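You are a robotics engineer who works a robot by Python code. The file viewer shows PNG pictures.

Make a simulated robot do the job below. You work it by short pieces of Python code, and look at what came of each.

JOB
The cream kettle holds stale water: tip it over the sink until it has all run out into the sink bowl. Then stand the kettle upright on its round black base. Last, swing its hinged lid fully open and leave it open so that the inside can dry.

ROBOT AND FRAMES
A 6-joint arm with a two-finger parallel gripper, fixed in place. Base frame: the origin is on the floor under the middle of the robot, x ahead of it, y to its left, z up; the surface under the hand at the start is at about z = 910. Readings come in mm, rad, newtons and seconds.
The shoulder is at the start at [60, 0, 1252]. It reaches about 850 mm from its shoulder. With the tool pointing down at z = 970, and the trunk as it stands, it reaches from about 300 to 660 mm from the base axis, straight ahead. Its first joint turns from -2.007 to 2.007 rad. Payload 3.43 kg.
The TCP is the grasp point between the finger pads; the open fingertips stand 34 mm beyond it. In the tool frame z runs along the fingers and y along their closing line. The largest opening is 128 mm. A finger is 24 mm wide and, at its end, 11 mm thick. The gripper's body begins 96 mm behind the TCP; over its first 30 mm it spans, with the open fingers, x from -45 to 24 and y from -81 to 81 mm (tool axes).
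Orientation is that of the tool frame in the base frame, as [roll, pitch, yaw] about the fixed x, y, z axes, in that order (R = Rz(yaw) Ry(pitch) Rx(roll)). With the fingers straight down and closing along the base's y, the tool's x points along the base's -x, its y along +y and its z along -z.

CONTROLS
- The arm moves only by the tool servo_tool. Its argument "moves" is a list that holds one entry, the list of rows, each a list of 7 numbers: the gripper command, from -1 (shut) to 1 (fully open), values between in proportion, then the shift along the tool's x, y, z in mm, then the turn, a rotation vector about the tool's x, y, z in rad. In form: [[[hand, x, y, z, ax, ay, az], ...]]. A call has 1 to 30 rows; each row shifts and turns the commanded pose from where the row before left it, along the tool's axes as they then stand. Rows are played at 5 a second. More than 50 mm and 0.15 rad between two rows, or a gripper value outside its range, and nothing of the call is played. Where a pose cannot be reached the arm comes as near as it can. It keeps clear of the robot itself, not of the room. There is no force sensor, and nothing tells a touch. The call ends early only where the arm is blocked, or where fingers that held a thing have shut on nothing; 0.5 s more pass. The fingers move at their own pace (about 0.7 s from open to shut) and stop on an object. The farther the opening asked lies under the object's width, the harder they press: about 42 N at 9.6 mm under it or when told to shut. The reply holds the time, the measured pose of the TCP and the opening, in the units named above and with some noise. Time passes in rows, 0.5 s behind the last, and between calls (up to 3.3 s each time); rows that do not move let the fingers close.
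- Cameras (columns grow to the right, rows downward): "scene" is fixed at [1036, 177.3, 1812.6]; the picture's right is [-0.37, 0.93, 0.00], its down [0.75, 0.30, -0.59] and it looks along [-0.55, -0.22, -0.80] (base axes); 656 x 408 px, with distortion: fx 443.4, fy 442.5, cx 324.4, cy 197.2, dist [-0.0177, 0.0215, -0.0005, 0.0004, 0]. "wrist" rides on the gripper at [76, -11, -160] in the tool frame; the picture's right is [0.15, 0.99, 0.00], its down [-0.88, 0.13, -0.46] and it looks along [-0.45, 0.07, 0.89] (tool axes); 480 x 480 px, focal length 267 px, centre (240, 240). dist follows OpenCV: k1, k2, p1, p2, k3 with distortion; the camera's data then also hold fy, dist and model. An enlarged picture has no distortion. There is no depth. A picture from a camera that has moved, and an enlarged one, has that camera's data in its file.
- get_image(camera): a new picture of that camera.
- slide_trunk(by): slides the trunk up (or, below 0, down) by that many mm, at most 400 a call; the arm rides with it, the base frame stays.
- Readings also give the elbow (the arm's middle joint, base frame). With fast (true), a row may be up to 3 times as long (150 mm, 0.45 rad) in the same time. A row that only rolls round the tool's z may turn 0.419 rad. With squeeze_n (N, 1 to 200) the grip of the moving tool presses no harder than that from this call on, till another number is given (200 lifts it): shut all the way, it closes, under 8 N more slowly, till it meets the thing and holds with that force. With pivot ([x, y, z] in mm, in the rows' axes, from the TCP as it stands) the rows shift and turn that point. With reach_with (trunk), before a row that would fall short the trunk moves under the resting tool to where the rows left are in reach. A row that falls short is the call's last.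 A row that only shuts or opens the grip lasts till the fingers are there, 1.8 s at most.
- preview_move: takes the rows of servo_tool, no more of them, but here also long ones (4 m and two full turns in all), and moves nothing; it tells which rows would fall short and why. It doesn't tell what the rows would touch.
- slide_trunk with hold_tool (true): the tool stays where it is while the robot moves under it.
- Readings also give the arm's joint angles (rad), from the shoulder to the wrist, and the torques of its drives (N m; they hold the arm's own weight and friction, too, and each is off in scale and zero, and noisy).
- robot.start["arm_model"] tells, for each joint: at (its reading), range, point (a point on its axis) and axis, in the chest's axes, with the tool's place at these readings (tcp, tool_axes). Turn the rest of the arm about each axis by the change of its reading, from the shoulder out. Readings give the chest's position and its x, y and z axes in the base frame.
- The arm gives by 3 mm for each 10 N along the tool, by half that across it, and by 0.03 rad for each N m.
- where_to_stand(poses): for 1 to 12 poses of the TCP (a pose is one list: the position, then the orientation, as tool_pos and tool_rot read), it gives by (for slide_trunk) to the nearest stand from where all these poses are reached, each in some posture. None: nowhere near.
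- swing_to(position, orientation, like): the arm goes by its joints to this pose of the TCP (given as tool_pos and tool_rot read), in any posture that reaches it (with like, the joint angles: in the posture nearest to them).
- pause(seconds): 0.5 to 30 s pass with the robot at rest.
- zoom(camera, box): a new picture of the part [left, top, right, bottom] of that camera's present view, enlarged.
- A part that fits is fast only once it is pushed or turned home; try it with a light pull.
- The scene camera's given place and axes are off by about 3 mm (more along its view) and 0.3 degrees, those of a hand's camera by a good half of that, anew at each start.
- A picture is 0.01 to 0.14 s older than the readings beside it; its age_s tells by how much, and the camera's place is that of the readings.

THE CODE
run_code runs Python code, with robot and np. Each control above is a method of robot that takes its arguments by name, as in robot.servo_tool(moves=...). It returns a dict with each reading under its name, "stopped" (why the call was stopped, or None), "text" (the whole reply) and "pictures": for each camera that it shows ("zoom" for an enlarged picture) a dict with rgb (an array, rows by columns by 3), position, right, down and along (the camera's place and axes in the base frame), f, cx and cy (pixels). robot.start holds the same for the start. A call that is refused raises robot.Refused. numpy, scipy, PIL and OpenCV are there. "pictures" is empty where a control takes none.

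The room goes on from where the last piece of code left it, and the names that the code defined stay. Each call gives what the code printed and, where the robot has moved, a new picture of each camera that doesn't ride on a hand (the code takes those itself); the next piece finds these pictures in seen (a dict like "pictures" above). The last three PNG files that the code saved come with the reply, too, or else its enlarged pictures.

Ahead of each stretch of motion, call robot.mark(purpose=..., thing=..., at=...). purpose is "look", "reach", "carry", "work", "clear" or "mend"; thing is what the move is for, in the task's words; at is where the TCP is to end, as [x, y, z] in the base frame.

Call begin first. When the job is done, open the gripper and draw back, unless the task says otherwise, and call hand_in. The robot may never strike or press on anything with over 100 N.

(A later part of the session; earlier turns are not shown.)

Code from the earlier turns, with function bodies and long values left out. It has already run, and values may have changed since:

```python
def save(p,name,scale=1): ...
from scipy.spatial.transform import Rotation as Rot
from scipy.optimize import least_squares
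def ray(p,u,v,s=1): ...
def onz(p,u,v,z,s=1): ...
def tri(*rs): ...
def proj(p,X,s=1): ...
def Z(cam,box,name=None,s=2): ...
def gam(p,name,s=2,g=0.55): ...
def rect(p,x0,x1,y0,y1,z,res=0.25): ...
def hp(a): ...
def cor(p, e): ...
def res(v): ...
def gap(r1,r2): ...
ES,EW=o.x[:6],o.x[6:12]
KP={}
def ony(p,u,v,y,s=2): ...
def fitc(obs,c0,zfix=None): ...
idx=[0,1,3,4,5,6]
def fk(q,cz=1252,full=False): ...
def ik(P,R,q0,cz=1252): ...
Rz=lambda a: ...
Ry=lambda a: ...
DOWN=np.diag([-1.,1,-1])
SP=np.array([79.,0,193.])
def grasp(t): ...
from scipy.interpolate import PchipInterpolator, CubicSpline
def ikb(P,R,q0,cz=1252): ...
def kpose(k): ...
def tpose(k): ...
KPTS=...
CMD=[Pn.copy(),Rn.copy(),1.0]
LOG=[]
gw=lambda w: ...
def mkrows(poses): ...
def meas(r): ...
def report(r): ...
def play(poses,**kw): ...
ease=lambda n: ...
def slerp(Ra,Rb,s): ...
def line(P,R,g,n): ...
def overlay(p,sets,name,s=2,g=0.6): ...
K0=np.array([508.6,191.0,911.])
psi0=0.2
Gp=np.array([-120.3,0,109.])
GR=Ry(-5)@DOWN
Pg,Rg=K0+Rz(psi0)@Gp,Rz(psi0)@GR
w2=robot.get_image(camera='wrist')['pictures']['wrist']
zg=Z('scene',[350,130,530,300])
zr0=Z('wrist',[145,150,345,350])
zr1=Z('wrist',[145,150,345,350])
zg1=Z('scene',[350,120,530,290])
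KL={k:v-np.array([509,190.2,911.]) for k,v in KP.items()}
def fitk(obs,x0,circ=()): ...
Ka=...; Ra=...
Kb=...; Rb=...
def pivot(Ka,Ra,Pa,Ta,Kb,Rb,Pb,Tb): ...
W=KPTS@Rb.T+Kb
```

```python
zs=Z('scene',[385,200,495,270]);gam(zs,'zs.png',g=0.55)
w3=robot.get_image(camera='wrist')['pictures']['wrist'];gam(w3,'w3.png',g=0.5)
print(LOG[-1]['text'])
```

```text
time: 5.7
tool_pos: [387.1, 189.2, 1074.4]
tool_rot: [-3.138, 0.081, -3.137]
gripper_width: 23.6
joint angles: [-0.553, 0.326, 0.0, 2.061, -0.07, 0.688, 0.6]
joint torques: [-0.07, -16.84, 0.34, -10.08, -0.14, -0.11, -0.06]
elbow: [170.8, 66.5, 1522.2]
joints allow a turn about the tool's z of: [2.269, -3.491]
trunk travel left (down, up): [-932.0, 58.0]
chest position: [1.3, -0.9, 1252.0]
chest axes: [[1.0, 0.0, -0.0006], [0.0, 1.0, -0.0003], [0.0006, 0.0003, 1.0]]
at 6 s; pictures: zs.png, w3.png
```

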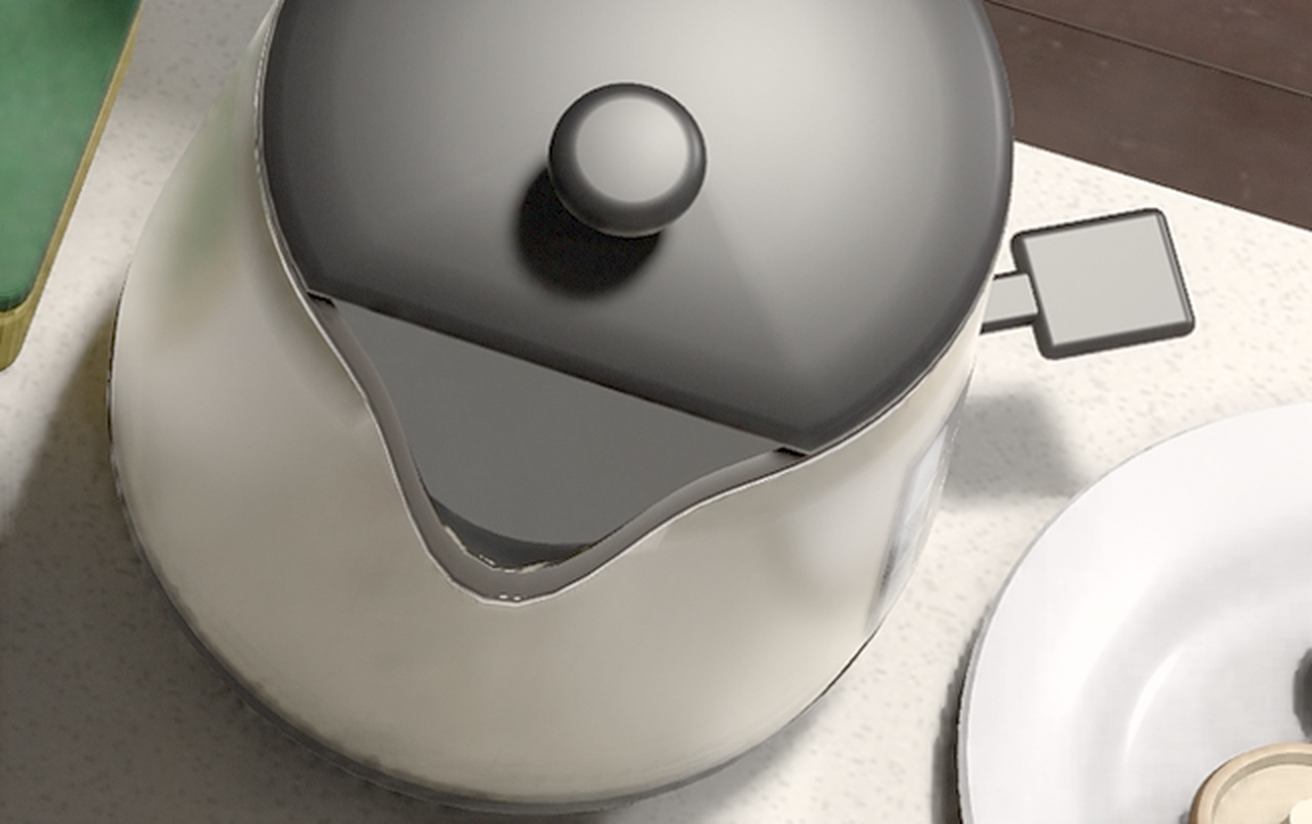

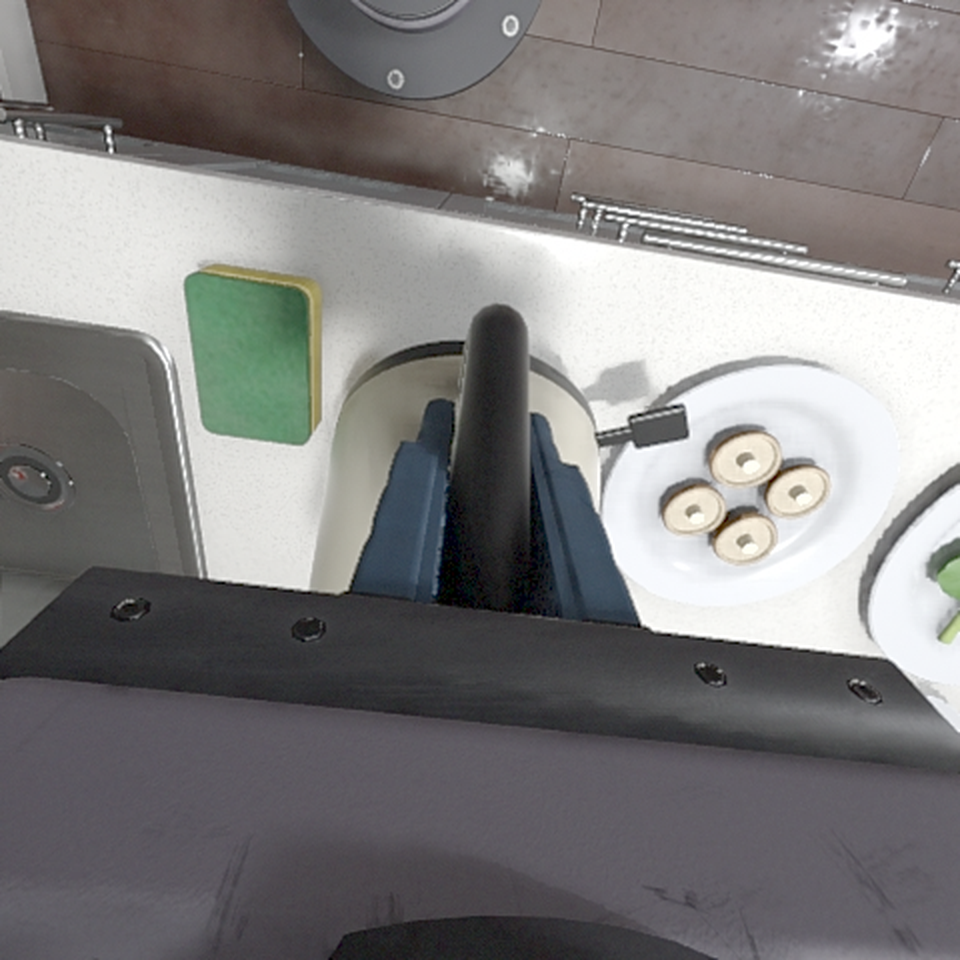

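```python
for uv in [(520,540),(440,503),(590,542),(335,303),(778,450)]:
    o_,d_=ray(cor(zs,ES),*uv,2)
    for s in np.arange(850,1150,.5):
        X=Rb.T@(o_+d_*s-Kb)
        if X[2]<165 and np.hypot(*X[:2])>75-(X[2]-15)*19/180: print('edge',uv,X,o_+d_*s);break
def side(b,sg=1,flip=1,h=125):
    b=np.radians(b);z=np.array([0,sg*np.cos(b),-np.sin(b)]);x=flip*np.array([0,-sg*np.sin(b),-np.cos(b)]);y=np.cross(z,x)
    return np.array([-121.,0,h]),np.c_[x,y,z]
Gp_old,GR_old=Gp.copy(),GR.copy()
kk=np.array([[588,190.7,1104,.4,0],[588,190.7,1160,.4,0],[595,40,1175,-35,0],[580,-120,1170,-65,6],[570,-150,1115,-80,45],[570,-150,1030,-85,75],[570,-150,1010,-90,95],[570,-150,1010,-90,118]])
for sg in (1,-1):
 for b in (30,45,60):
  for flip in (1,-1):
    Gp,GR=side(b,sg,flip);print('sg',sg,'b',b,'flip',flip)
    best=None
    for q4 in (-1.2,1.2):
      for q6 in (-2,0,2):
        q,e=ikb(*tpose(kk[0]),np.array([-.3,.4,2,q4,1,q6]))
        if e<1 and q[4]>0: best=q
    if best is None: print('none');continue
    q=best
    for i,k in enumerate(kk):
        q,e=ikb(*tpose(k),q)
        if i in (0,3,5,7): print('   ',k[3:],np.degrees(q).round(),round(e),fk(q,1252,True)[2][4].round())
Gp,GR=Gp_old,GR_old
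```

```text
edge (520, 540) [ 62.3   2.4 164.7] [ 564.7  192.9 1071.7]
edge (440, 503) [ 60.6 -11.4 164.7] [ 563.1  179.1 1072.3]
edge (590, 542) [ 59.1  13.  164.9] [ 561.6  203.5 1072.8]
sg 1 b 30 flip 1
    [0.4 0. ] [   5.   42.  124.   77.   62. -165.] 0 [ 390.  -28. 1161.]
    [-65.   6.] [   9.   17.  146.  134.   47. -159.] 0 [ 301.  -37. 1248.]
    [-85.  75.] [ 30.  29. 125. 110.  72. -78.] 0 [ 354. -173. 1238.]
    [-90. 118.] [ 45.  50. 104. 112.  95. -40.] 0 [ 353. -295. 1160.]
sg 1 b 30 flip -1
    [0.4 0. ] [  5.  42. 124.  77.  62.  15.] 0 [ 390.  -28. 1162.]
    [-65.   6.] [  9.  17. 146. 134.  47.  21.] 0 [ 302.  -37. 1248.]
    [-85.  75.] [ 30.  29. 125. 110.  72. 102.] 0 [ 354. -173. 1238.]
    [-90. 118.] [ 45.  50. 104. 112.  95. 140.] 0 [ 353. -295. 1160.]
sg 1 b 45 flip 1
    [0.4 0. ] [  -2.   32.  127.   72.   48. -151.] 0 [ 389.   12. 1213.]
    [-65.   6.] [   5.   11.  137.  105.   26. -125.] 0 [ 340.  -25. 1300.]
    [-85.  75.] [ 33.  35. 110.  90.  77. -64.] 0 [ 398. -219. 1252.]
    [-90. 118.] [ 46.  61.  85. 103. 104. -34.] 0 [ 392. -341. 1135.]
sg 1 b 45 flip -1
    [0.4 0. ] [ -2.  32. 127.  72.  48.  29.] 0 [ 389.   12. 1214.]
    [-65.   6.] [  5.  11. 137. 105.  26.  55.] 0 [ 340.  -25. 1300.]
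    [-85.  75.] [ 33.  35. 110.  90.  77. 116.] 0 [ 398. -219. 1252.]
    [-90. 118.] [ 46.  61.  85. 104. 104. 146.] 0 [ 393. -341. 1135.]
sg 1 b 60 flip 1
    [0.4 0. ] [ -11.   26.  126.   56.   36. -128.] 0 [ 389.   64. 1253.]
    [-65.   6.] [  1.  12. 125.  46.  25. -63.] 0 [ 389.   -7. 1339.]
    [-85.  75.] [ 33.  42.  92.  76.  86. -52.] 0 [ 453. -253. 1262.]
    [-90. 118.] [ 44.  74.  60. 101. 114. -24.] 0 [ 444. -376. 1116.]
sg 1 b 60 flip -1
    [0.4 0. ] [-11.  26. 126.  56.  36.  52.] 0 [ 389.   64. 1253.]
    [-65.   6.] [  1.  12. 125.  46.  25. 117.] 0 [ 389.   -7. 1340.]
    [-85.  75.] [ 33.  42.  92.  76.  86. 128.] 0 [ 453. -253. 1262.]
    [-90. 118.] [ 44.  74.  60. 101. 114. 156.] 0 [ 445. -376. 1116.]
sg -1 b 30 flip 1
    [0.4 0. ] [-51.  64.  71. -33.  97. 153.] 0 [ 386.  407. 1161.]
    [-65.   6.] [-14.  63.  47. -10. 115. 163.] 64 [ 621.  137. 1285.]
    [-85.  75.] [ 16.  58.  50.  32. 115. 131.] 164 [ 609. -155. 1319.]
    [-90. 118.] [ 33.  61.  51.  45. 115. 106.] 257 [ 539. -311. 1282.]
sg -1 b 30 flip -1
    [0.4 0. ] [-51.  64.  71. -33.  97. -27.] 0 [ 386.  407. 1162.]
    [-65.   6.] [-14.  63.  47. -10. 115. -17.] 64 [ 621.  137. 1285.]
    [-85.  75.] [ 16.  58.  50.  32. 115. -49.] 164 [ 608. -155. 1319.]
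    [-90. 118.] [ 33.  61.  51.  45. 115. -74.] 257 [ 539. -311. 1282.]
sg -1 b 45 flip 1
    [0.4 0. ] [-48.  52.  84. -29.  82. 152.] 0 [ 387.  367. 1213.]
    [-65.   6.] [-12.  64.  41.  -6. 115. 163.] 24 [ 631.  120. 1311.]
    [-85.  75.] [ 20.  61.  48.  44. 115. 140.] 127 [ 600. -198. 1303.]
    [-90. 118.] [ 37.  72.  44.  77. 115. 141.] 224 [ 521. -353. 1207.]
sg -1 b 45 flip -1
    [0.4 0. ] [-48.  52.  84. -29.  82. -28.] 0 [ 387.  367. 1214.]
    [-65.   6.] [-12.  64.  41.  -6. 115. -17.] 24 [ 631.  120. 1311.]
    [-85.  75.] [ 20.  61.  48.  44. 115. -40.] 127 [ 600. -198. 1303.]
    [-90. 118.] [ 37.  72.  44.  77. 115. -39.] 224 [ 521. -353. 1207.]
sg -1 b 60 flip 1
    [0.4 0. ] [-44.  41.  96. -23.  66. 147.] 0 [ 387.  315. 1253.]
    [-65.   6.] [-10.  56.  51.  -2. 104. 164.] 0 [ 616.   99. 1339.]
    [-85.  75.] [ 23.  63.  45.  52. 115. 146.] 87 [ 593. -228. 1291.]
    [-90. 118.] [ 37.  94.  14. 107. 115. 172.] 170 [ 533. -357. 1135.]
sg -1 b 60 flip -1
    [0.4 0. ] [-44.  41.  96. -23.  66. -33.] 0 [ 387.  315. 1253.]
    [-65.   6.] [-10.  55.  51.  -2. 104. -16.] 0 [ 616.   99. 1340.]
    [-85.  75.] [ 23.  63.  45.  52. 115. -34.] 87 [ 593. -228. 1291.]
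    [-90. 118.] [ 37.  95.  14. 111. 115.  -2.] 169 [ 533. -355. 1131.]
at 6 s; pictures: none, as the robot has not moved
```

```python
off=Rg@np.array([-6.1,0,-51.6]);Pv=CMD[0]+off;E=np.array([526.,Pv[1],911.])
ps=[(E+Ry(-18.7*s)@(Pv-E)-off,Rg,-1) for s in ease(7)]
print(ps[-1][0])
ps.append((ps[-1][0],Rg,gw(46)))
robot.mark(purpose='mend',thing='cream kettle',at=ps[-1][0].tolist())
r=play(ps)
w4=robot.get_image(camera='wrist')['pictures']['wrist'];gam(w4,'w4.png',g=0.6)
zg2=Z('scene',[350,120,530,290]);gam(zg2,'zg.png',g=0.7)
```

```text
[ 326.3  190.6 1020. ]
t 7.8 stopped None P [ 325.1  190.9 1020.6] dP [-1.2  0.3  0.6] dR deg [ 0.1  0.  -0.2] w 46.0 q [-38.   19.8   0.  131.6  -7.3  24.7  44.5] tau [-0.01, -11.17, 0.6, -4.97, 0.03, 0.03, -0.06]
at 8 s; pictures: scene, w4.png, zg.png
```

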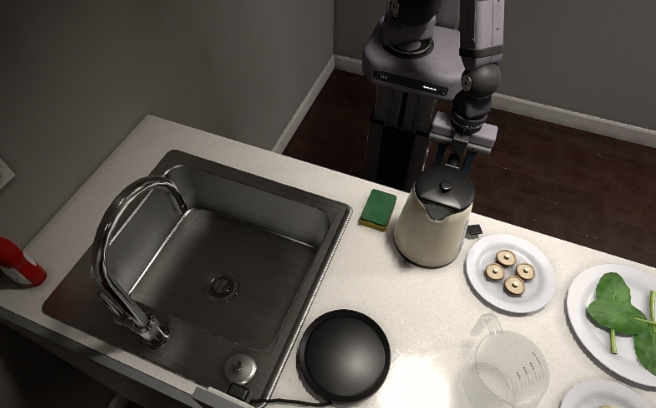

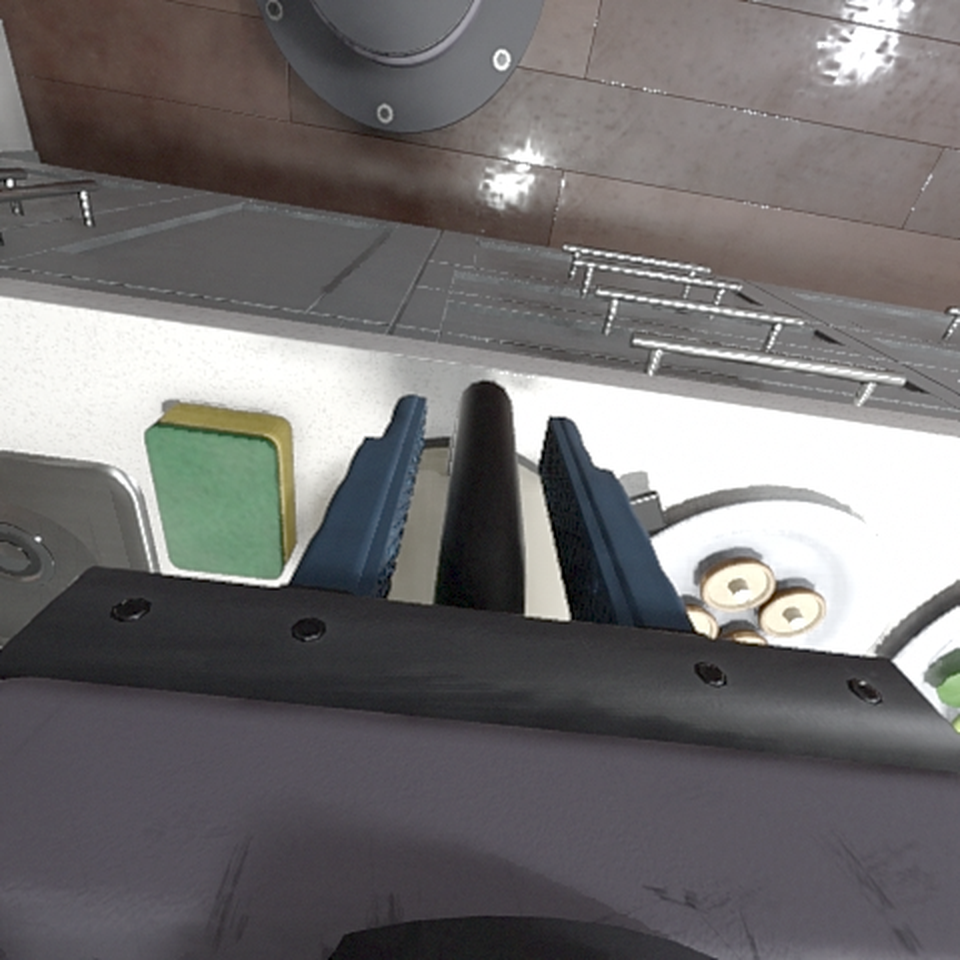

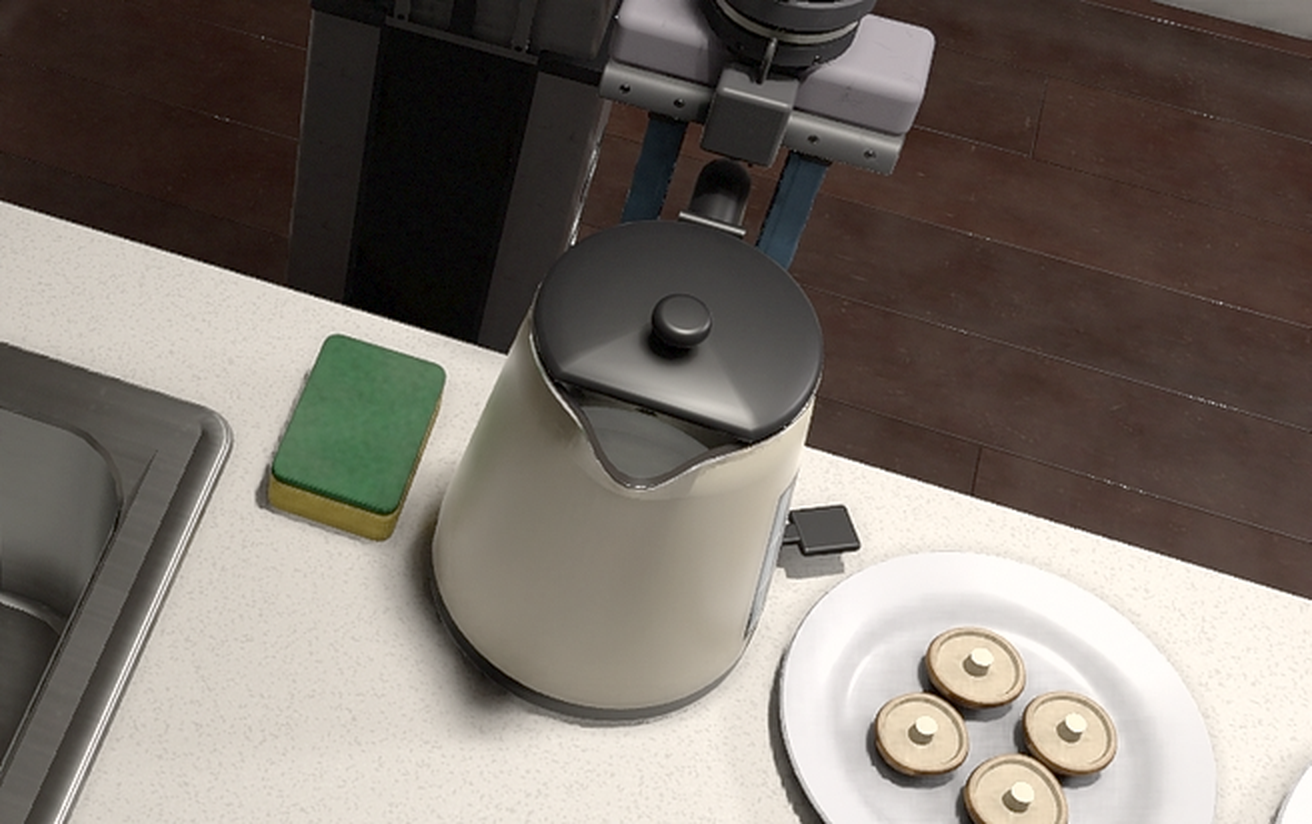

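```python
Kc,Rc=fitk([(cor(zg2,ES),{'knobtop':(681,313),'hingeR':(681,215),'hingeL':(744,233),'spout':(640,487),'lidcR':(561,379),'lidcL':(754,439),'sw1':(845,505),'sw2':(792,512),'sw3':(860,545)})],[450,190,911,0,0,0])
for uv in [(620,405),(690,432)]:
    o_,d_=ray(cor(zg2,ES),*uv,2)
    for s in np.arange(850,1200,.5):
        X=Rc.T@(o_+d_*s-Kc)
        if X[2]<165 and np.hypot(*X[:2])>75-(X[2]-15)*19/180: print('edge',uv,X);break
K1=np.array([Kc[0]-1.5,Kc[1]+.3,911.])
HL=np.array([[-58,175],[-76,178],[-92,178],[-105,174],[-114,163],[-119,152],[-121,120],[-123,80],[-123,55],[-112,42],[-72,34]])
HLs=np.vstack([np.linspace(HL[i],HL[i+1],12) for i in range(len(HL)-1)]);HLs=np.c_[HLs[:,0],0*HLs[:,0],HLs[:,1]]
def box(x0,x1,y0,y1,z0,z1,st=4):
    g=np.meshgrid(*[np.linspace(a,b,max(2,int(abs(b-a)/st)+1)) for a,b in((x0,x1),(y0,y1),(z0,z1))]);return np.c_[g[0].ravel(),g[1].ravel(),g[2].ravel()]
def hand(w):
    F=np.vstack([box(-12,12,s*w/2,s*(w/2+t),z0,z1) for s in(1,-1) for t,z0,z1 in((12,-8,34),(18,-45,-8),(23,-96,-45))])
    return F,np.vstack([box(-24,24,-75,75,-150,-96,7),box(-45,-24,-18,18,-135,-96,6)])
from scipy.spatial import cKDTree
HT=cKDTree(HLs)
def clear(P,R,w,K,RK):
    out=[]
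    for Q in hand(w):
        X=((Q@R.T+P)-K)@RK
        dr=np.hypot(X[:,0],X[:,1])-(78-np.clip(X[:,2]-15,0,185)*18/180);dz=X[:,2]-205
        db=np.where(dz>0,np.hypot(np.maximum(dr,0),dz),dr)
        out+=[HT.query(X)[0].min()-12,db.min()]
    return np.array(out).round()
Gp,GR=side(45,1,-1,h=130);Gp=Gp+4*GR[:,2]
Pg2,Rg2=K1+Gp,GR
Ps=CMD[0].copy();Rs=CMD[1].copy()
way=np.array([Ps,Ps+[-2,0,70],Ps+[0,-3,128],Ps+[6,-40,135],Pg2-95*Rg2[:,2]+[4,-6,0],Pg2-62*Rg2[:,2]])
sr=[0,0,0.03,.45,.95,1]
fp=PchipInterpolator(np.arange(6),way);fs=PchipInterpolator(np.arange(6),sr)
trans=[(fp(5*s),slerp(Rs,Rg2,float(fs(5*s))),gw(46)) for s in np.linspace(0,1,26)[1:]]
q=np.array(LOG[-1]['joint angles'])[idx]
for P,R,g in trans+[(Pg2-30*Rg2[:,2],Rg2,0),(Pg2,Rg2,0)]:
    q,e=ikb(P,R,q);print(P.round(),np.degrees(q).round(),round(e),clear(P,R,46,K1,np.eye(3)))
print(robot.preview_move(moves=[mkrows(trans+[(Pg2,Rg2,0)])])['text'])
```

```text
K [447.3 191.1 908.8] yaw,tip,roll [-0.1 -0.6  0.2] maxres 0.9
edge (620, 405) [-70.3 -13.4  49.4]
edge (690, 432) [-68.2  21.8  48. ]
[ 326.  191. 1035.] [-38.  17. 131.  -7.  28.  44.] 0 [10. 37. 33. 31.]
[ 325.  191. 1049.] [-38.  15. 131.  -6.  30.  43.] 0 [10. 39. 47. 41.]
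[ 325.  191. 1063.] [-38.  12. 131.  -6.  33.  43.] 0 [10. 41. 61. 53.]
[ 324.  191. 1077.] [-38.  10. 130.  -5.  36.  42.] 0 [10. 43. 75. 66.]
[ 324.  191. 1090.] [-38.   8. 129.  -5.  38.  42.] 0 [10. 44. 88. 78.]
[ 324.  190. 1104.] [-38.   7. 128.  -5.  41.  41.] 0 [ 10.  45. 101.  91.]
[ 325.  190. 1118.] [-38.   5. 127.  -4.  44.  41.] 0 [ 10.  46. 116. 105.]
[ 325.  189. 1132.] [-37.   3. 126.  -3.  47.  40.] 0 [ 13.  47. 129. 118.]
[ 326.  189. 1142.] [-37.   2. 125.  -3.  49.  40.] 0 [ 19.  47. 139. 127.]
[ 326.  188. 1148.] [-36.   2. 124.  -2.  50.  40.] 0 [ 23.  47. 145. 133.]
[ 327.  184. 1150.] [-34.   1. 124.   1.  51.  39.] 0 [ 23.  45. 147. 133.]
[ 329.  177. 1152.] [-30.   1. 124.   6.  52.  39.] 0 [ 21.  41. 148. 133.]
[ 330.  168. 1154.] [-24.   2. 124.  12.  54.  38.] 0 [ 21.  35. 150. 131.]
[ 332.  158. 1155.] [-18.   2. 124.  18.  56.  38.] 0 [ 24.  31. 152. 128.]
[ 332.  151. 1155.] [-13.   2. 125.  24.  57.  38.] 0 [ 26.  29. 155. 127.]
[ 332.  143. 1151.] [ -8.   3. 127.  30.  58.  38.] 0 [ 26.  27. 155. 124.]
[ 331.  135. 1141.] [ -2.   5. 130.  37.  58.  37.] 0 [ 24.  28. 152. 111.]
[ 331.  128. 1127.] [  4.   8. 133.  44.  57.  36.] 0 [ 21.  31. 149. 102.]
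[ 330.  123. 1115.] [  8.  11. 136.  50.  57.  35.] 0 [ 22.  30. 146. 101.]
[ 329.  121. 1105.] [ 10.  13. 138.  54.  56.  33.] 0 [ 24.  30. 143.  98.]
[ 328.  122. 1099.] [ 11.  14. 138.  55.  55.  32.] 0 [ 24.  29. 139.  94.]
[ 327.  126. 1094.] [ 10.  15. 139.  57.  54.  31.] 0 [ 22.  27. 134.  89.]
[ 326.  132. 1089.] [  9.  16. 140.  60.  53.  30.] 0 [ 18.  26. 127.  82.]
[ 326.  140. 1085.] [  8.  16. 140.  62.  52.  29.] 0 [ 13.  24. 118.  75.]
[ 325.  150. 1082.] [  6.  17. 141.  65.  51.  29.] 0 [  7.  22. 108.  66.]
[ 325.  173. 1059.] [  1.  21. 141.  73.  48.  24.] 0 [ 7. 18. 77. 36.]
[ 325.  194. 1038.] [ -4.  26. 141.  81.  46.  18.] 0 [ 7. 14. 47. 10.]
every row is in reach
at 8 s; pictures: scene
```

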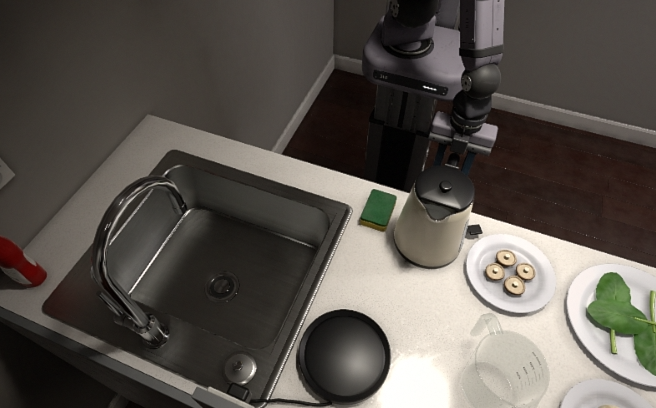

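```python
def retime(fn,vp=40,va=0.13,N=300,ramp=2):
    ss=np.linspace(0,1,N+1);ps=[fn(s) for s in ss]
    d=[np.hypot(np.linalg.norm(b[0]-a[0])/vp,np.linalg.norm(Rot.from_matrix(a[1].T@b[1]).as_rotvec())/va) for a,b in zip(ps,ps[1:])]
    c=np.r_[0,np.cumsum(d)];n=int(np.ceil(c[-1]+ramp))
    w=np.array([min(1,(i+1)/(ramp+1),(n-i)/(ramp+1)) for i in range(n)]);t=np.cumsum(w)/w.sum()*c[-1]
    return [fn(float(np.interp(x,c,ss))) for x in t]
K1=np.array([446.8,191.2,911.]);Pg2=K1+Gp
way[-1]=Pg2-66*Rg2[:,2];fp=PchipInterpolator(np.arange(6),way)
trans=retime(lambda s:(fp(5*s),slerp(Rs,Rg2,float(fs(5*s))),gw(46)),vp=45,va=0.145);print(len(trans))
robot.mark(purpose='mend',thing='cream kettle',at=Pg2.tolist())
r=play(trans)
w5=robot.get_image(camera='wrist')['pictures']['wrist']
zh5=Z('wrist',[130,110,370,350])
overlay(cor(zh5,EW),[(HLs+K1,(255,0,0)),(KPTS+K1,(0,255,0)),(np.vstack([box(-12,12,s*23,s*35,34,34) for s in (1,-1)])@Rg2.T+Pg2,(255,255,0))],'o.png')
zg3=Z('scene',[350,100,530,270]);gam(zg3,'zg.png',g=0.7)
```

```text
18
t 11.7 stopped None P [ 326.3  147.6 1084.9] dP [0.5 0.2 0.1] dR deg [-0.1  0.2  0.1] w 46.0 q [  6.3  16.3   0.  140.2  63.   51.9  30.5] tau [0.5, -10.08, 0.55, -3.71, 0.56, 0.75, -0.03]
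at 12 s; pictures: scene, o.png, zg.png
```

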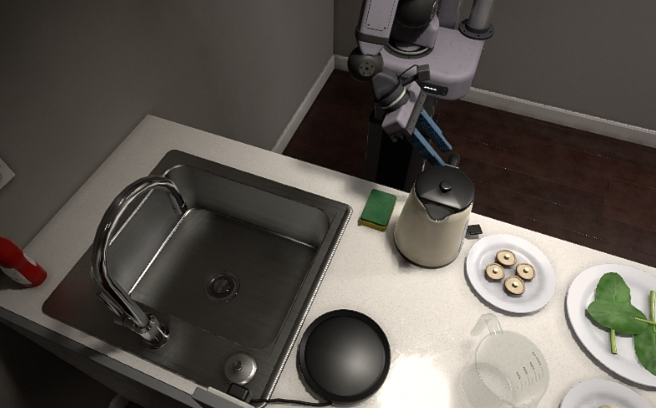

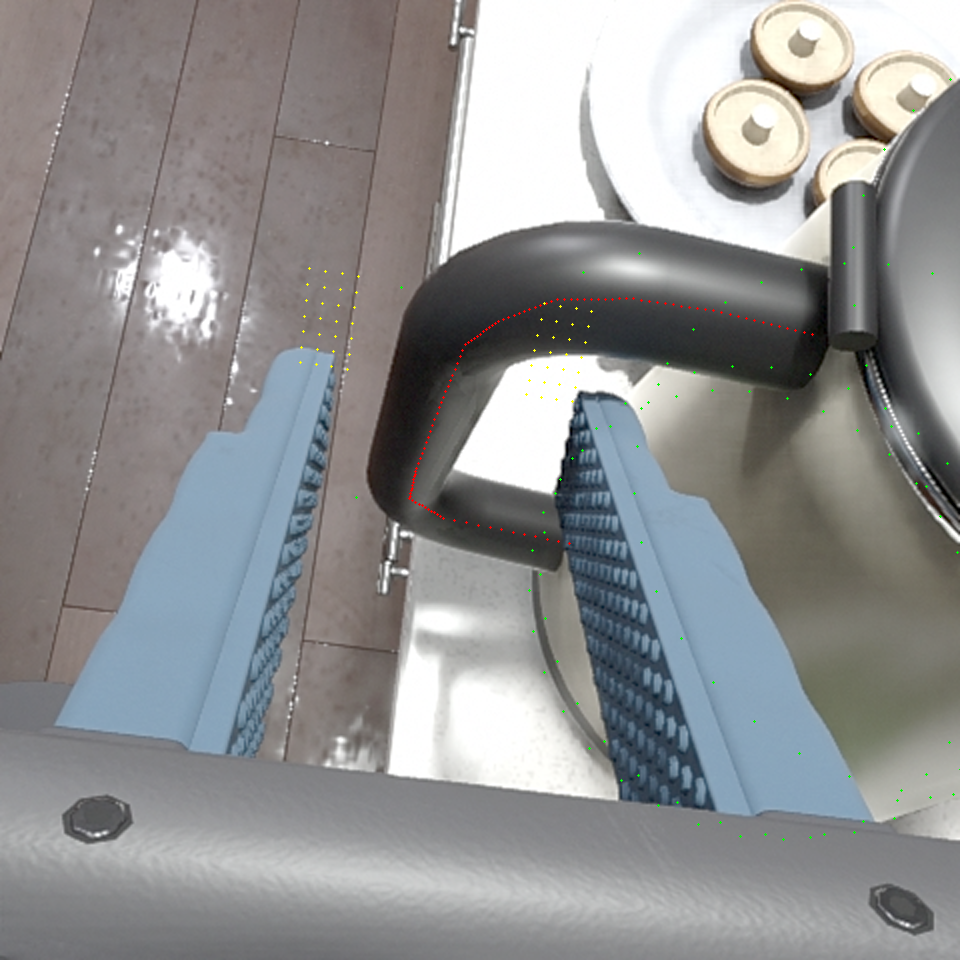

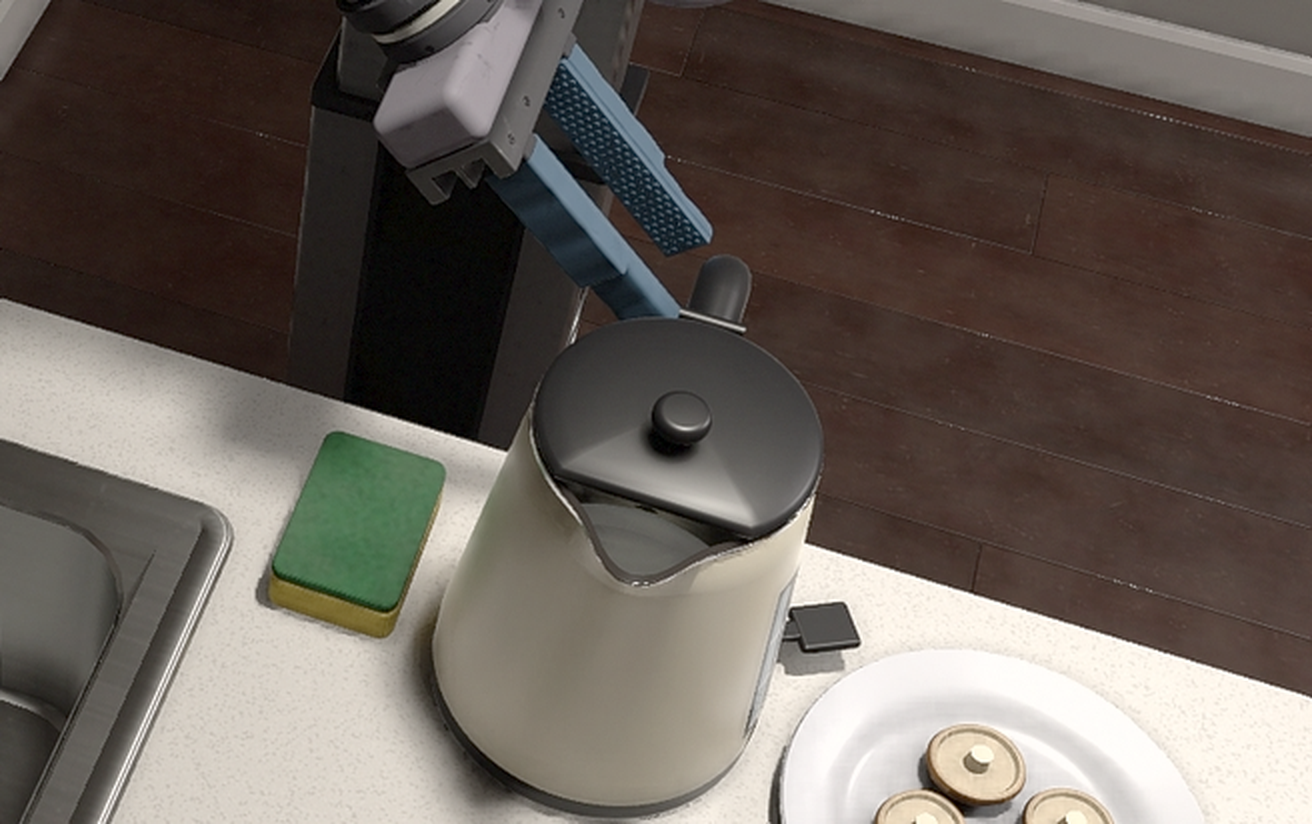

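```python
H5=cor(zh5,EW)
for uv in [(435,402),(412,470),(455,345),(500,305),(600,288),(750,312)]: print(ony(H5,*uv,191.2)-K1)
print('hinge',ony(H5,853,340,191.2-14)-K1)
Gp=Gp+np.array([-0.7,0,0]);Pg2=K1+Gp
robot.mark(purpose='reach',thing='cream kettle',at=Pg2.tolist())
r=play(line(Pg2,Rg2,gw(44),4)+[(Pg2,Rg2,-1),(Pg2,Rg2,-1)]);r_grip=r
zr2=Z('wrist',[160,30,480,350]);gam(zr2,'zr2.png',g=0.7)
zg4=Z('scene',[350,100,530,270]);gam(zg4,'zg.png',g=0.7)
```

```text
[-122.2    0.   122.5]
[-123.9    0.    77.8]
[-120.9    0.   150.8]
[-114.6    0.   168.9]
[-98.5   0.  179.8]
[-71.2   0.  179.4]
hinge [-61.7 -14.  198.5]
t 13.8 stopped None P [ 324.4  194.5 1037.6] dP [-0.7  0.5 -0.6] dR deg [0.  1.8 0. ] w 23.2 q [ -3.6  26.8   0.  139.6  78.3  46.2  21.6] tau [0.2, -13.04, 0.45, -4.93, 0.75, 0.39, -0.8]
at 14 s; pictures: scene, zr2.png, zg.png
```

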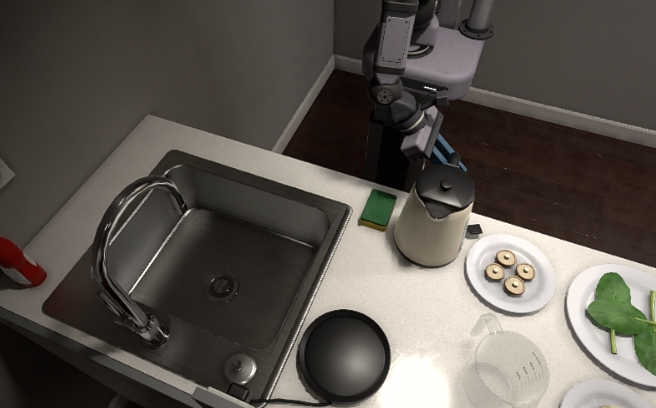

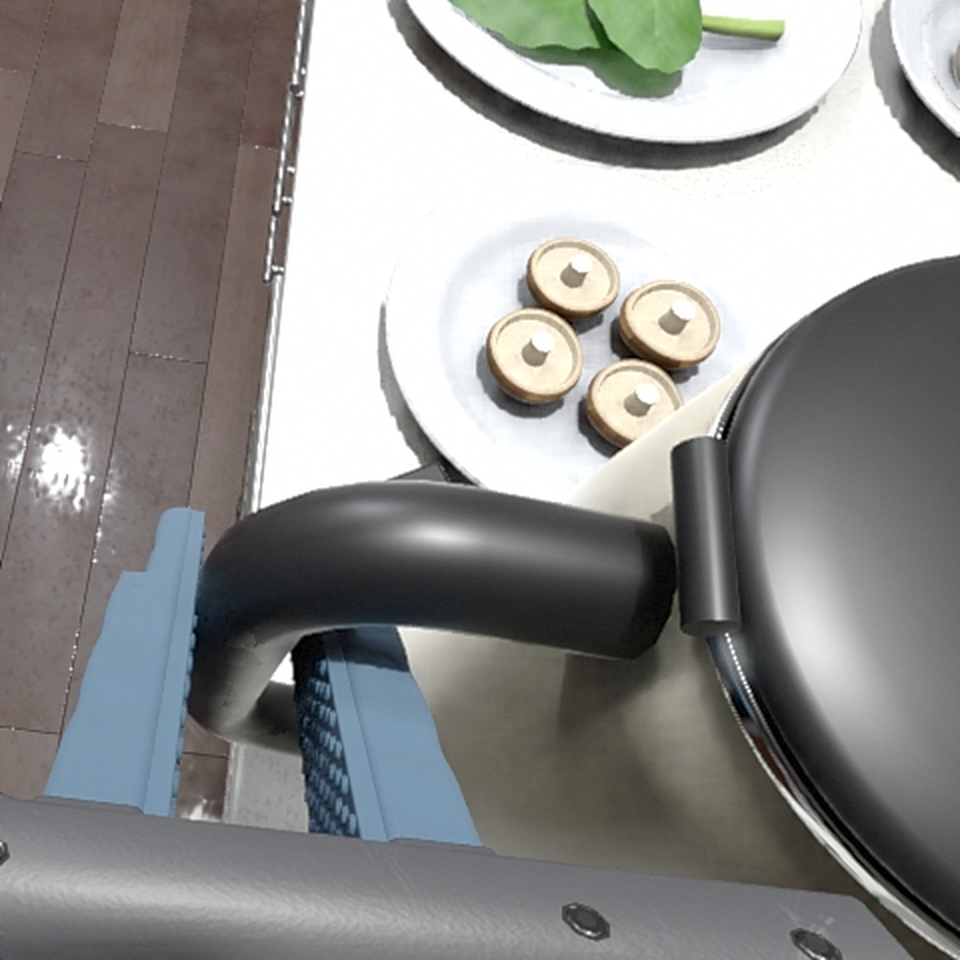

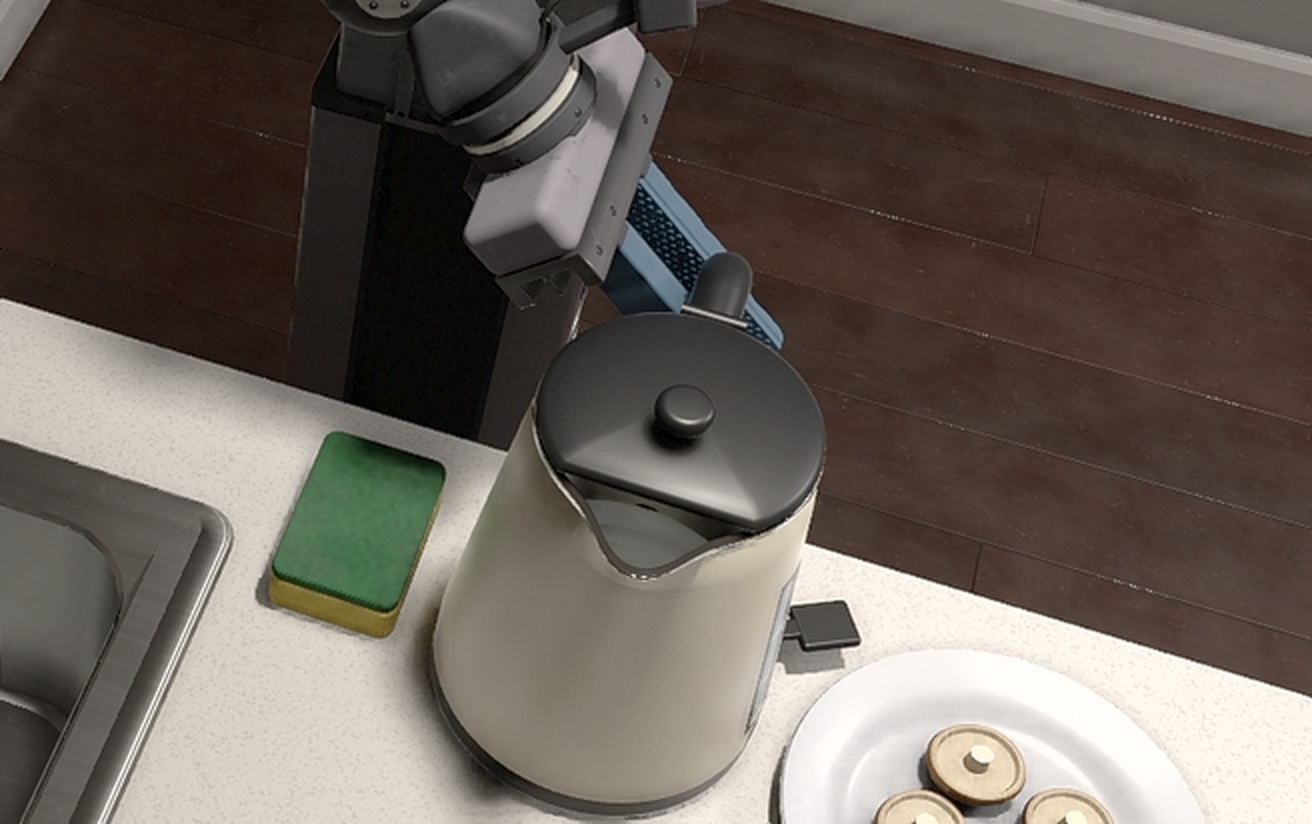

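```python
robot.mark(purpose='carry',thing='cream kettle',at=(Pg2+[0,0,55]).tolist())
r=play(line(Pg2+[0,0,55],Ry(-1)@Rg2,-1,6));r_lift=r
zr3=Z('wrist',[160,30,480,350]);gam(zr3,'zr2.png',g=0.7)
zg5=Z('scene',[350,100,530,270]);gam(zg5,'zg.png',g=0.7)
```

```text
t 15.2 stopped None P [ 325.1  194.8 1093.5] dP [0.  0.8 0.3] dR deg [ 0.   2.2 -0. ] w 23.2 q [ -3.5  14.4   0.  140.5  69.   49.3  35.6] tau [0.3, -14.49, 0.54, -9.44, 1.7, 2.06, -1.08]
at 15 s; pictures: scene, zr2.png, zg.png
```

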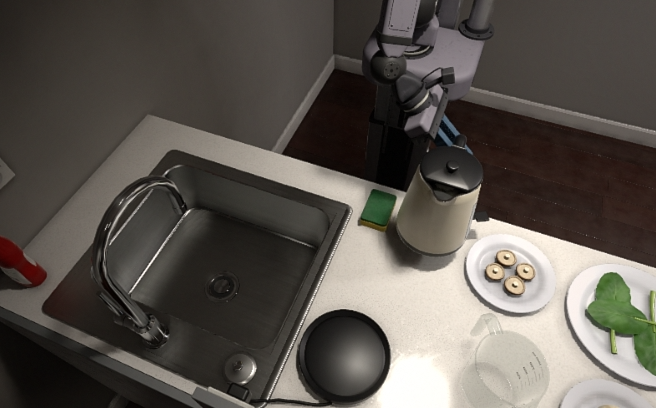

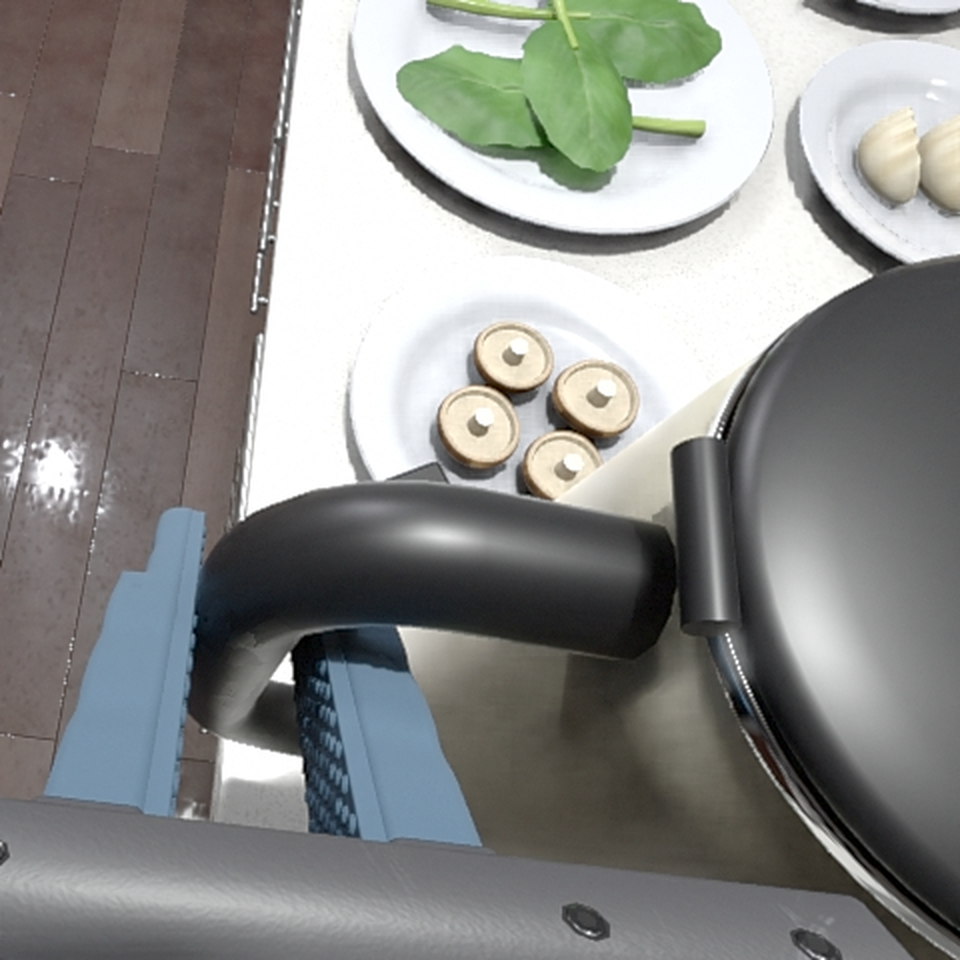

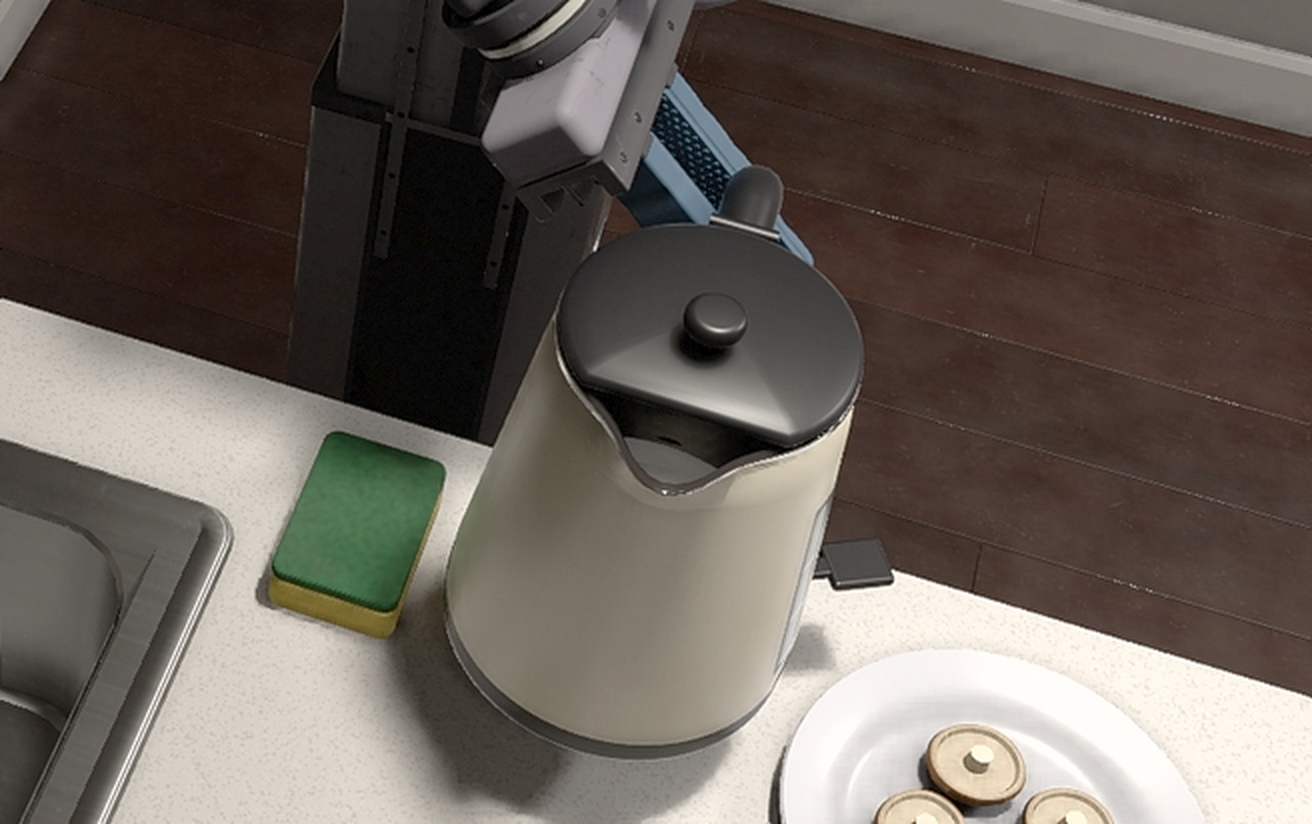

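```python
Kd,Rd=fitk([(cor(zg5,ES),{'knobtop':(716,311),'hingeR':(712,218),'hingeL':(779,237),'spout':(673,494),'lidcR':(590,381),'lidcL':(793,444),'sw1':(878,539),'sw2':(824,546),'sw3':(893,579)})],[450,190,960,0,0,0])
RK=Ry(-1);k0=np.r_[CMD[0]-RK@Gp+RK@SP,0,-1];print(k0)
keys=np.array([k0,[580,75,1172,-28,0],[585,-60,1170,-56,4],[575,-150,1150,-75,25],[570,-170,1092,-85,55],[570,-175,1040,-88,75],[570,-175,1012,-90,92],[570,-175,1005,-90,105],[570,-175,1005,-90,120]])
fkey=PchipInterpolator(np.arange(len(keys)),keys);q=np.array(LOG[-1]['joint angles'])[idx]
for s in np.arange(0,8.01,.5):
    k=fkey(s);P,R=tpose(k);q,e=ikb(P,R,q);K,RK=kpose(k);W=KPTS@RK.T+K;pts=fk(q,1252,True)[2]
    Hh=np.vstack(hand(24))@R.T+P;A=np.vstack([W,Hh])
    print(k.round(),P.round(),np.degrees(q).round(),round(e),'low',W[W[:,2].argmin()].round(),'tap',np.hypot(A[:,0]-690,A[:,1]+266).min().round(),'wrist',pts[4].round())
carry=retime(lambda s:(*tpose(fkey(4*s)),-1),vp=35,va=0.11,ramp=3);print(len(carry))
print(robot.preview_move(moves=[mkrows([(*tpose(fkey(s)),-1) for s in np.arange(.5,8.01,.5)])])['text'])
```

```text
K [449.9 190.8 967.1] yaw,tip,roll [-0.2 -1.7  0. ] maxres 1.4
[ 524.6  191.2 1162.5    0.    -1. ]
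[ 525.  191. 1162.    0.   -1.] [ 325.  194. 1093.] [ -4.  14. 142.  71.  48.  32.] 0 low [371. 198. 967.] tap 439.0 wrist [ 322.   17. 1271.]
[ 561.  135. 1169.  -14.   -1.] [ 368.  186. 1101.] [ -3.  12. 141.  80.  43.  37.] 0 low [413. 179. 974.] tap 388.0 wrist [ 323.   15. 1278.]
[ 580.   75. 1172.  -28.    0.] [ 404.  172. 1106.] [ -3.  11. 142.  90.  37.  40.] 0 low [579.  75. 979.] tap 341.0 wrist [ 321.   15. 1284.]
[ 584.    5. 1171.  -43.    1.] [ 437.  145. 1110.] [ -2.  10. 142. 101.  31.  43.] 0 low [580.   9. 979.] tap 290.0 wrist [ 320.   11. 1288.]
[ 585.  -60. 1170.  -56.    4.] [ 473.  111. 1118.] [ -0.  10. 139. 106.  27.  50.] 0 low [577. -48. 978.] tap 231.0 wrist [ 333.    2. 1295.]
[ 581. -114. 1163.  -67.   12.] [ 500.   80. 1142.] [  5.  10. 134.  94.  28.  72.] 0 low [564. -76. 975.] tap 187.0 wrist [ 352.  -25. 1315.]
[ 575. -150. 1150.  -75.   25.] [ 523.   53. 1175.] [ 12.  11. 127.  84.  36.  94.] 0 low [554. -70. 976.] tap 163.0 wrist [ 372.  -65. 1336.]
[ 572. -163. 1124.  -81.   40.] [ 544.   31. 1203.] [ 19.  14. 121.  84.  47. 106.] 0 low [552. -40. 977.] tap 156.0 wrist [ 387. -110. 1339.]
[ 570. -170. 1092.  -85.   55.] [ 558.   -1. 1219.] [ 26.  21. 116.  87.  59. 112.] 0 low [556. -12. 982.] tap 143.0 wrist [ 394. -162. 1320.]
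[ 570. -174. 1064.  -87.   66.] [ 565.  -31. 1220.] [ 31.  28. 112.  89.  69. 115.] 0 low [560.   3. 985.] tap 133.0 wrist [ 397. -203. 1293.]
[ 570. -175. 1040.  -88.   75.] [ 569.  -59. 1217.] [ 35.  34. 107.  90.  76. 119.] 0 low [563.  12. 991.] tap 124.0 wrist [ 397. -237. 1263.]
[ 570. -175. 1023.  -89.   84.] [ 572.  -88. 1216.] [ 38.  40. 103.  92.  83. 123.] 0 low [ 568.   17. 1004.] tap 115.0 wrist [ 397. -267. 1234.]
[ 570. -175. 1012.  -90.   92.] [ 573. -116. 1215.] [ 41.  46.  98.  94.  89. 128.] 0 low [ 570. -175. 1012.] tap 105.0 wrist [ 395. -294. 1209.]
[ 570. -175. 1007.  -90.   99.] [ 573. -140. 1215.] [ 43.  51.  93.  95.  94. 133.] 0 low [ 570. -175. 1007.] tap 97.0 wrist [ 395. -315. 1189.]
[ 570. -175. 1005.  -90.  105.] [ 573. -163. 1216.] [ 45.  55.  88.  97.  98. 138.] 0 low [ 570. -175. 1005.] tap 90.0 wrist [ 395. -335. 1170.]
[ 570. -175. 1005.  -90.  112.] [ 573. -190. 1216.] [ 47.  61.  82. 100. 102. 145.] 0 low [ 570. -175. 1005.] tap 82.0 wrist [ 395. -354. 1148.]
[ 570. -175. 1005.  -90.  120.] [ 573. -218. 1212.] [ 48.  66.  75. 104. 105. 152.] 0 low [ 570. -175. 1005.] tap 75.0 wrist [ 395. -372. 1123.]
25
every row is in reach
at 15 s; pictures: scene
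```

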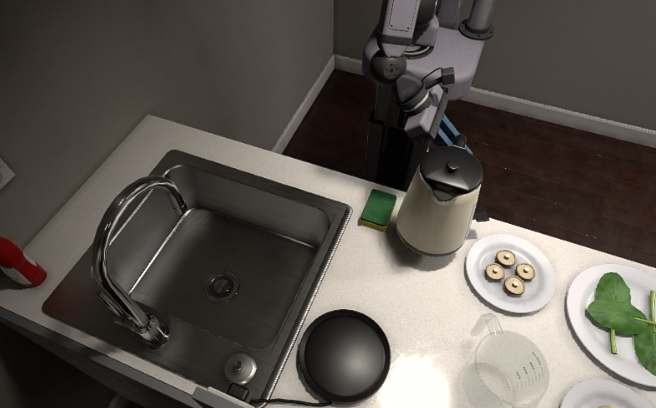

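```python
robot.mark(purpose='carry',thing='cream kettle',at=carry[-1][0].tolist())
r=play(carry)
w6=robot.get_image(camera='wrist')['pictures']['wrist'];gam(w6,'w6.png',g=0.7)
zr4=Z('wrist',[160,30,480,350]);gam(zr4,'zr2.png',g=0.7)
zp=Z('scene',[100,100,440,340]);gam(zp,'zp.png',g=0.7)
```

```text
t 21.4 stopped None P [ 558.6    1.3 1217.8] dP [ 0.5  2.7 -0.8] dR deg [-0.3 -0.1 -0. ] w 22.8 q [ 25.6  20.3   0.  116.5  86.8  59.1 111.6] tau [0.21, -20.64, 0.48, -13.93, 3.45, 2.49, -0.16]
at 21 s; pictures: scene, w6.png, zr2.png, zp.png
```

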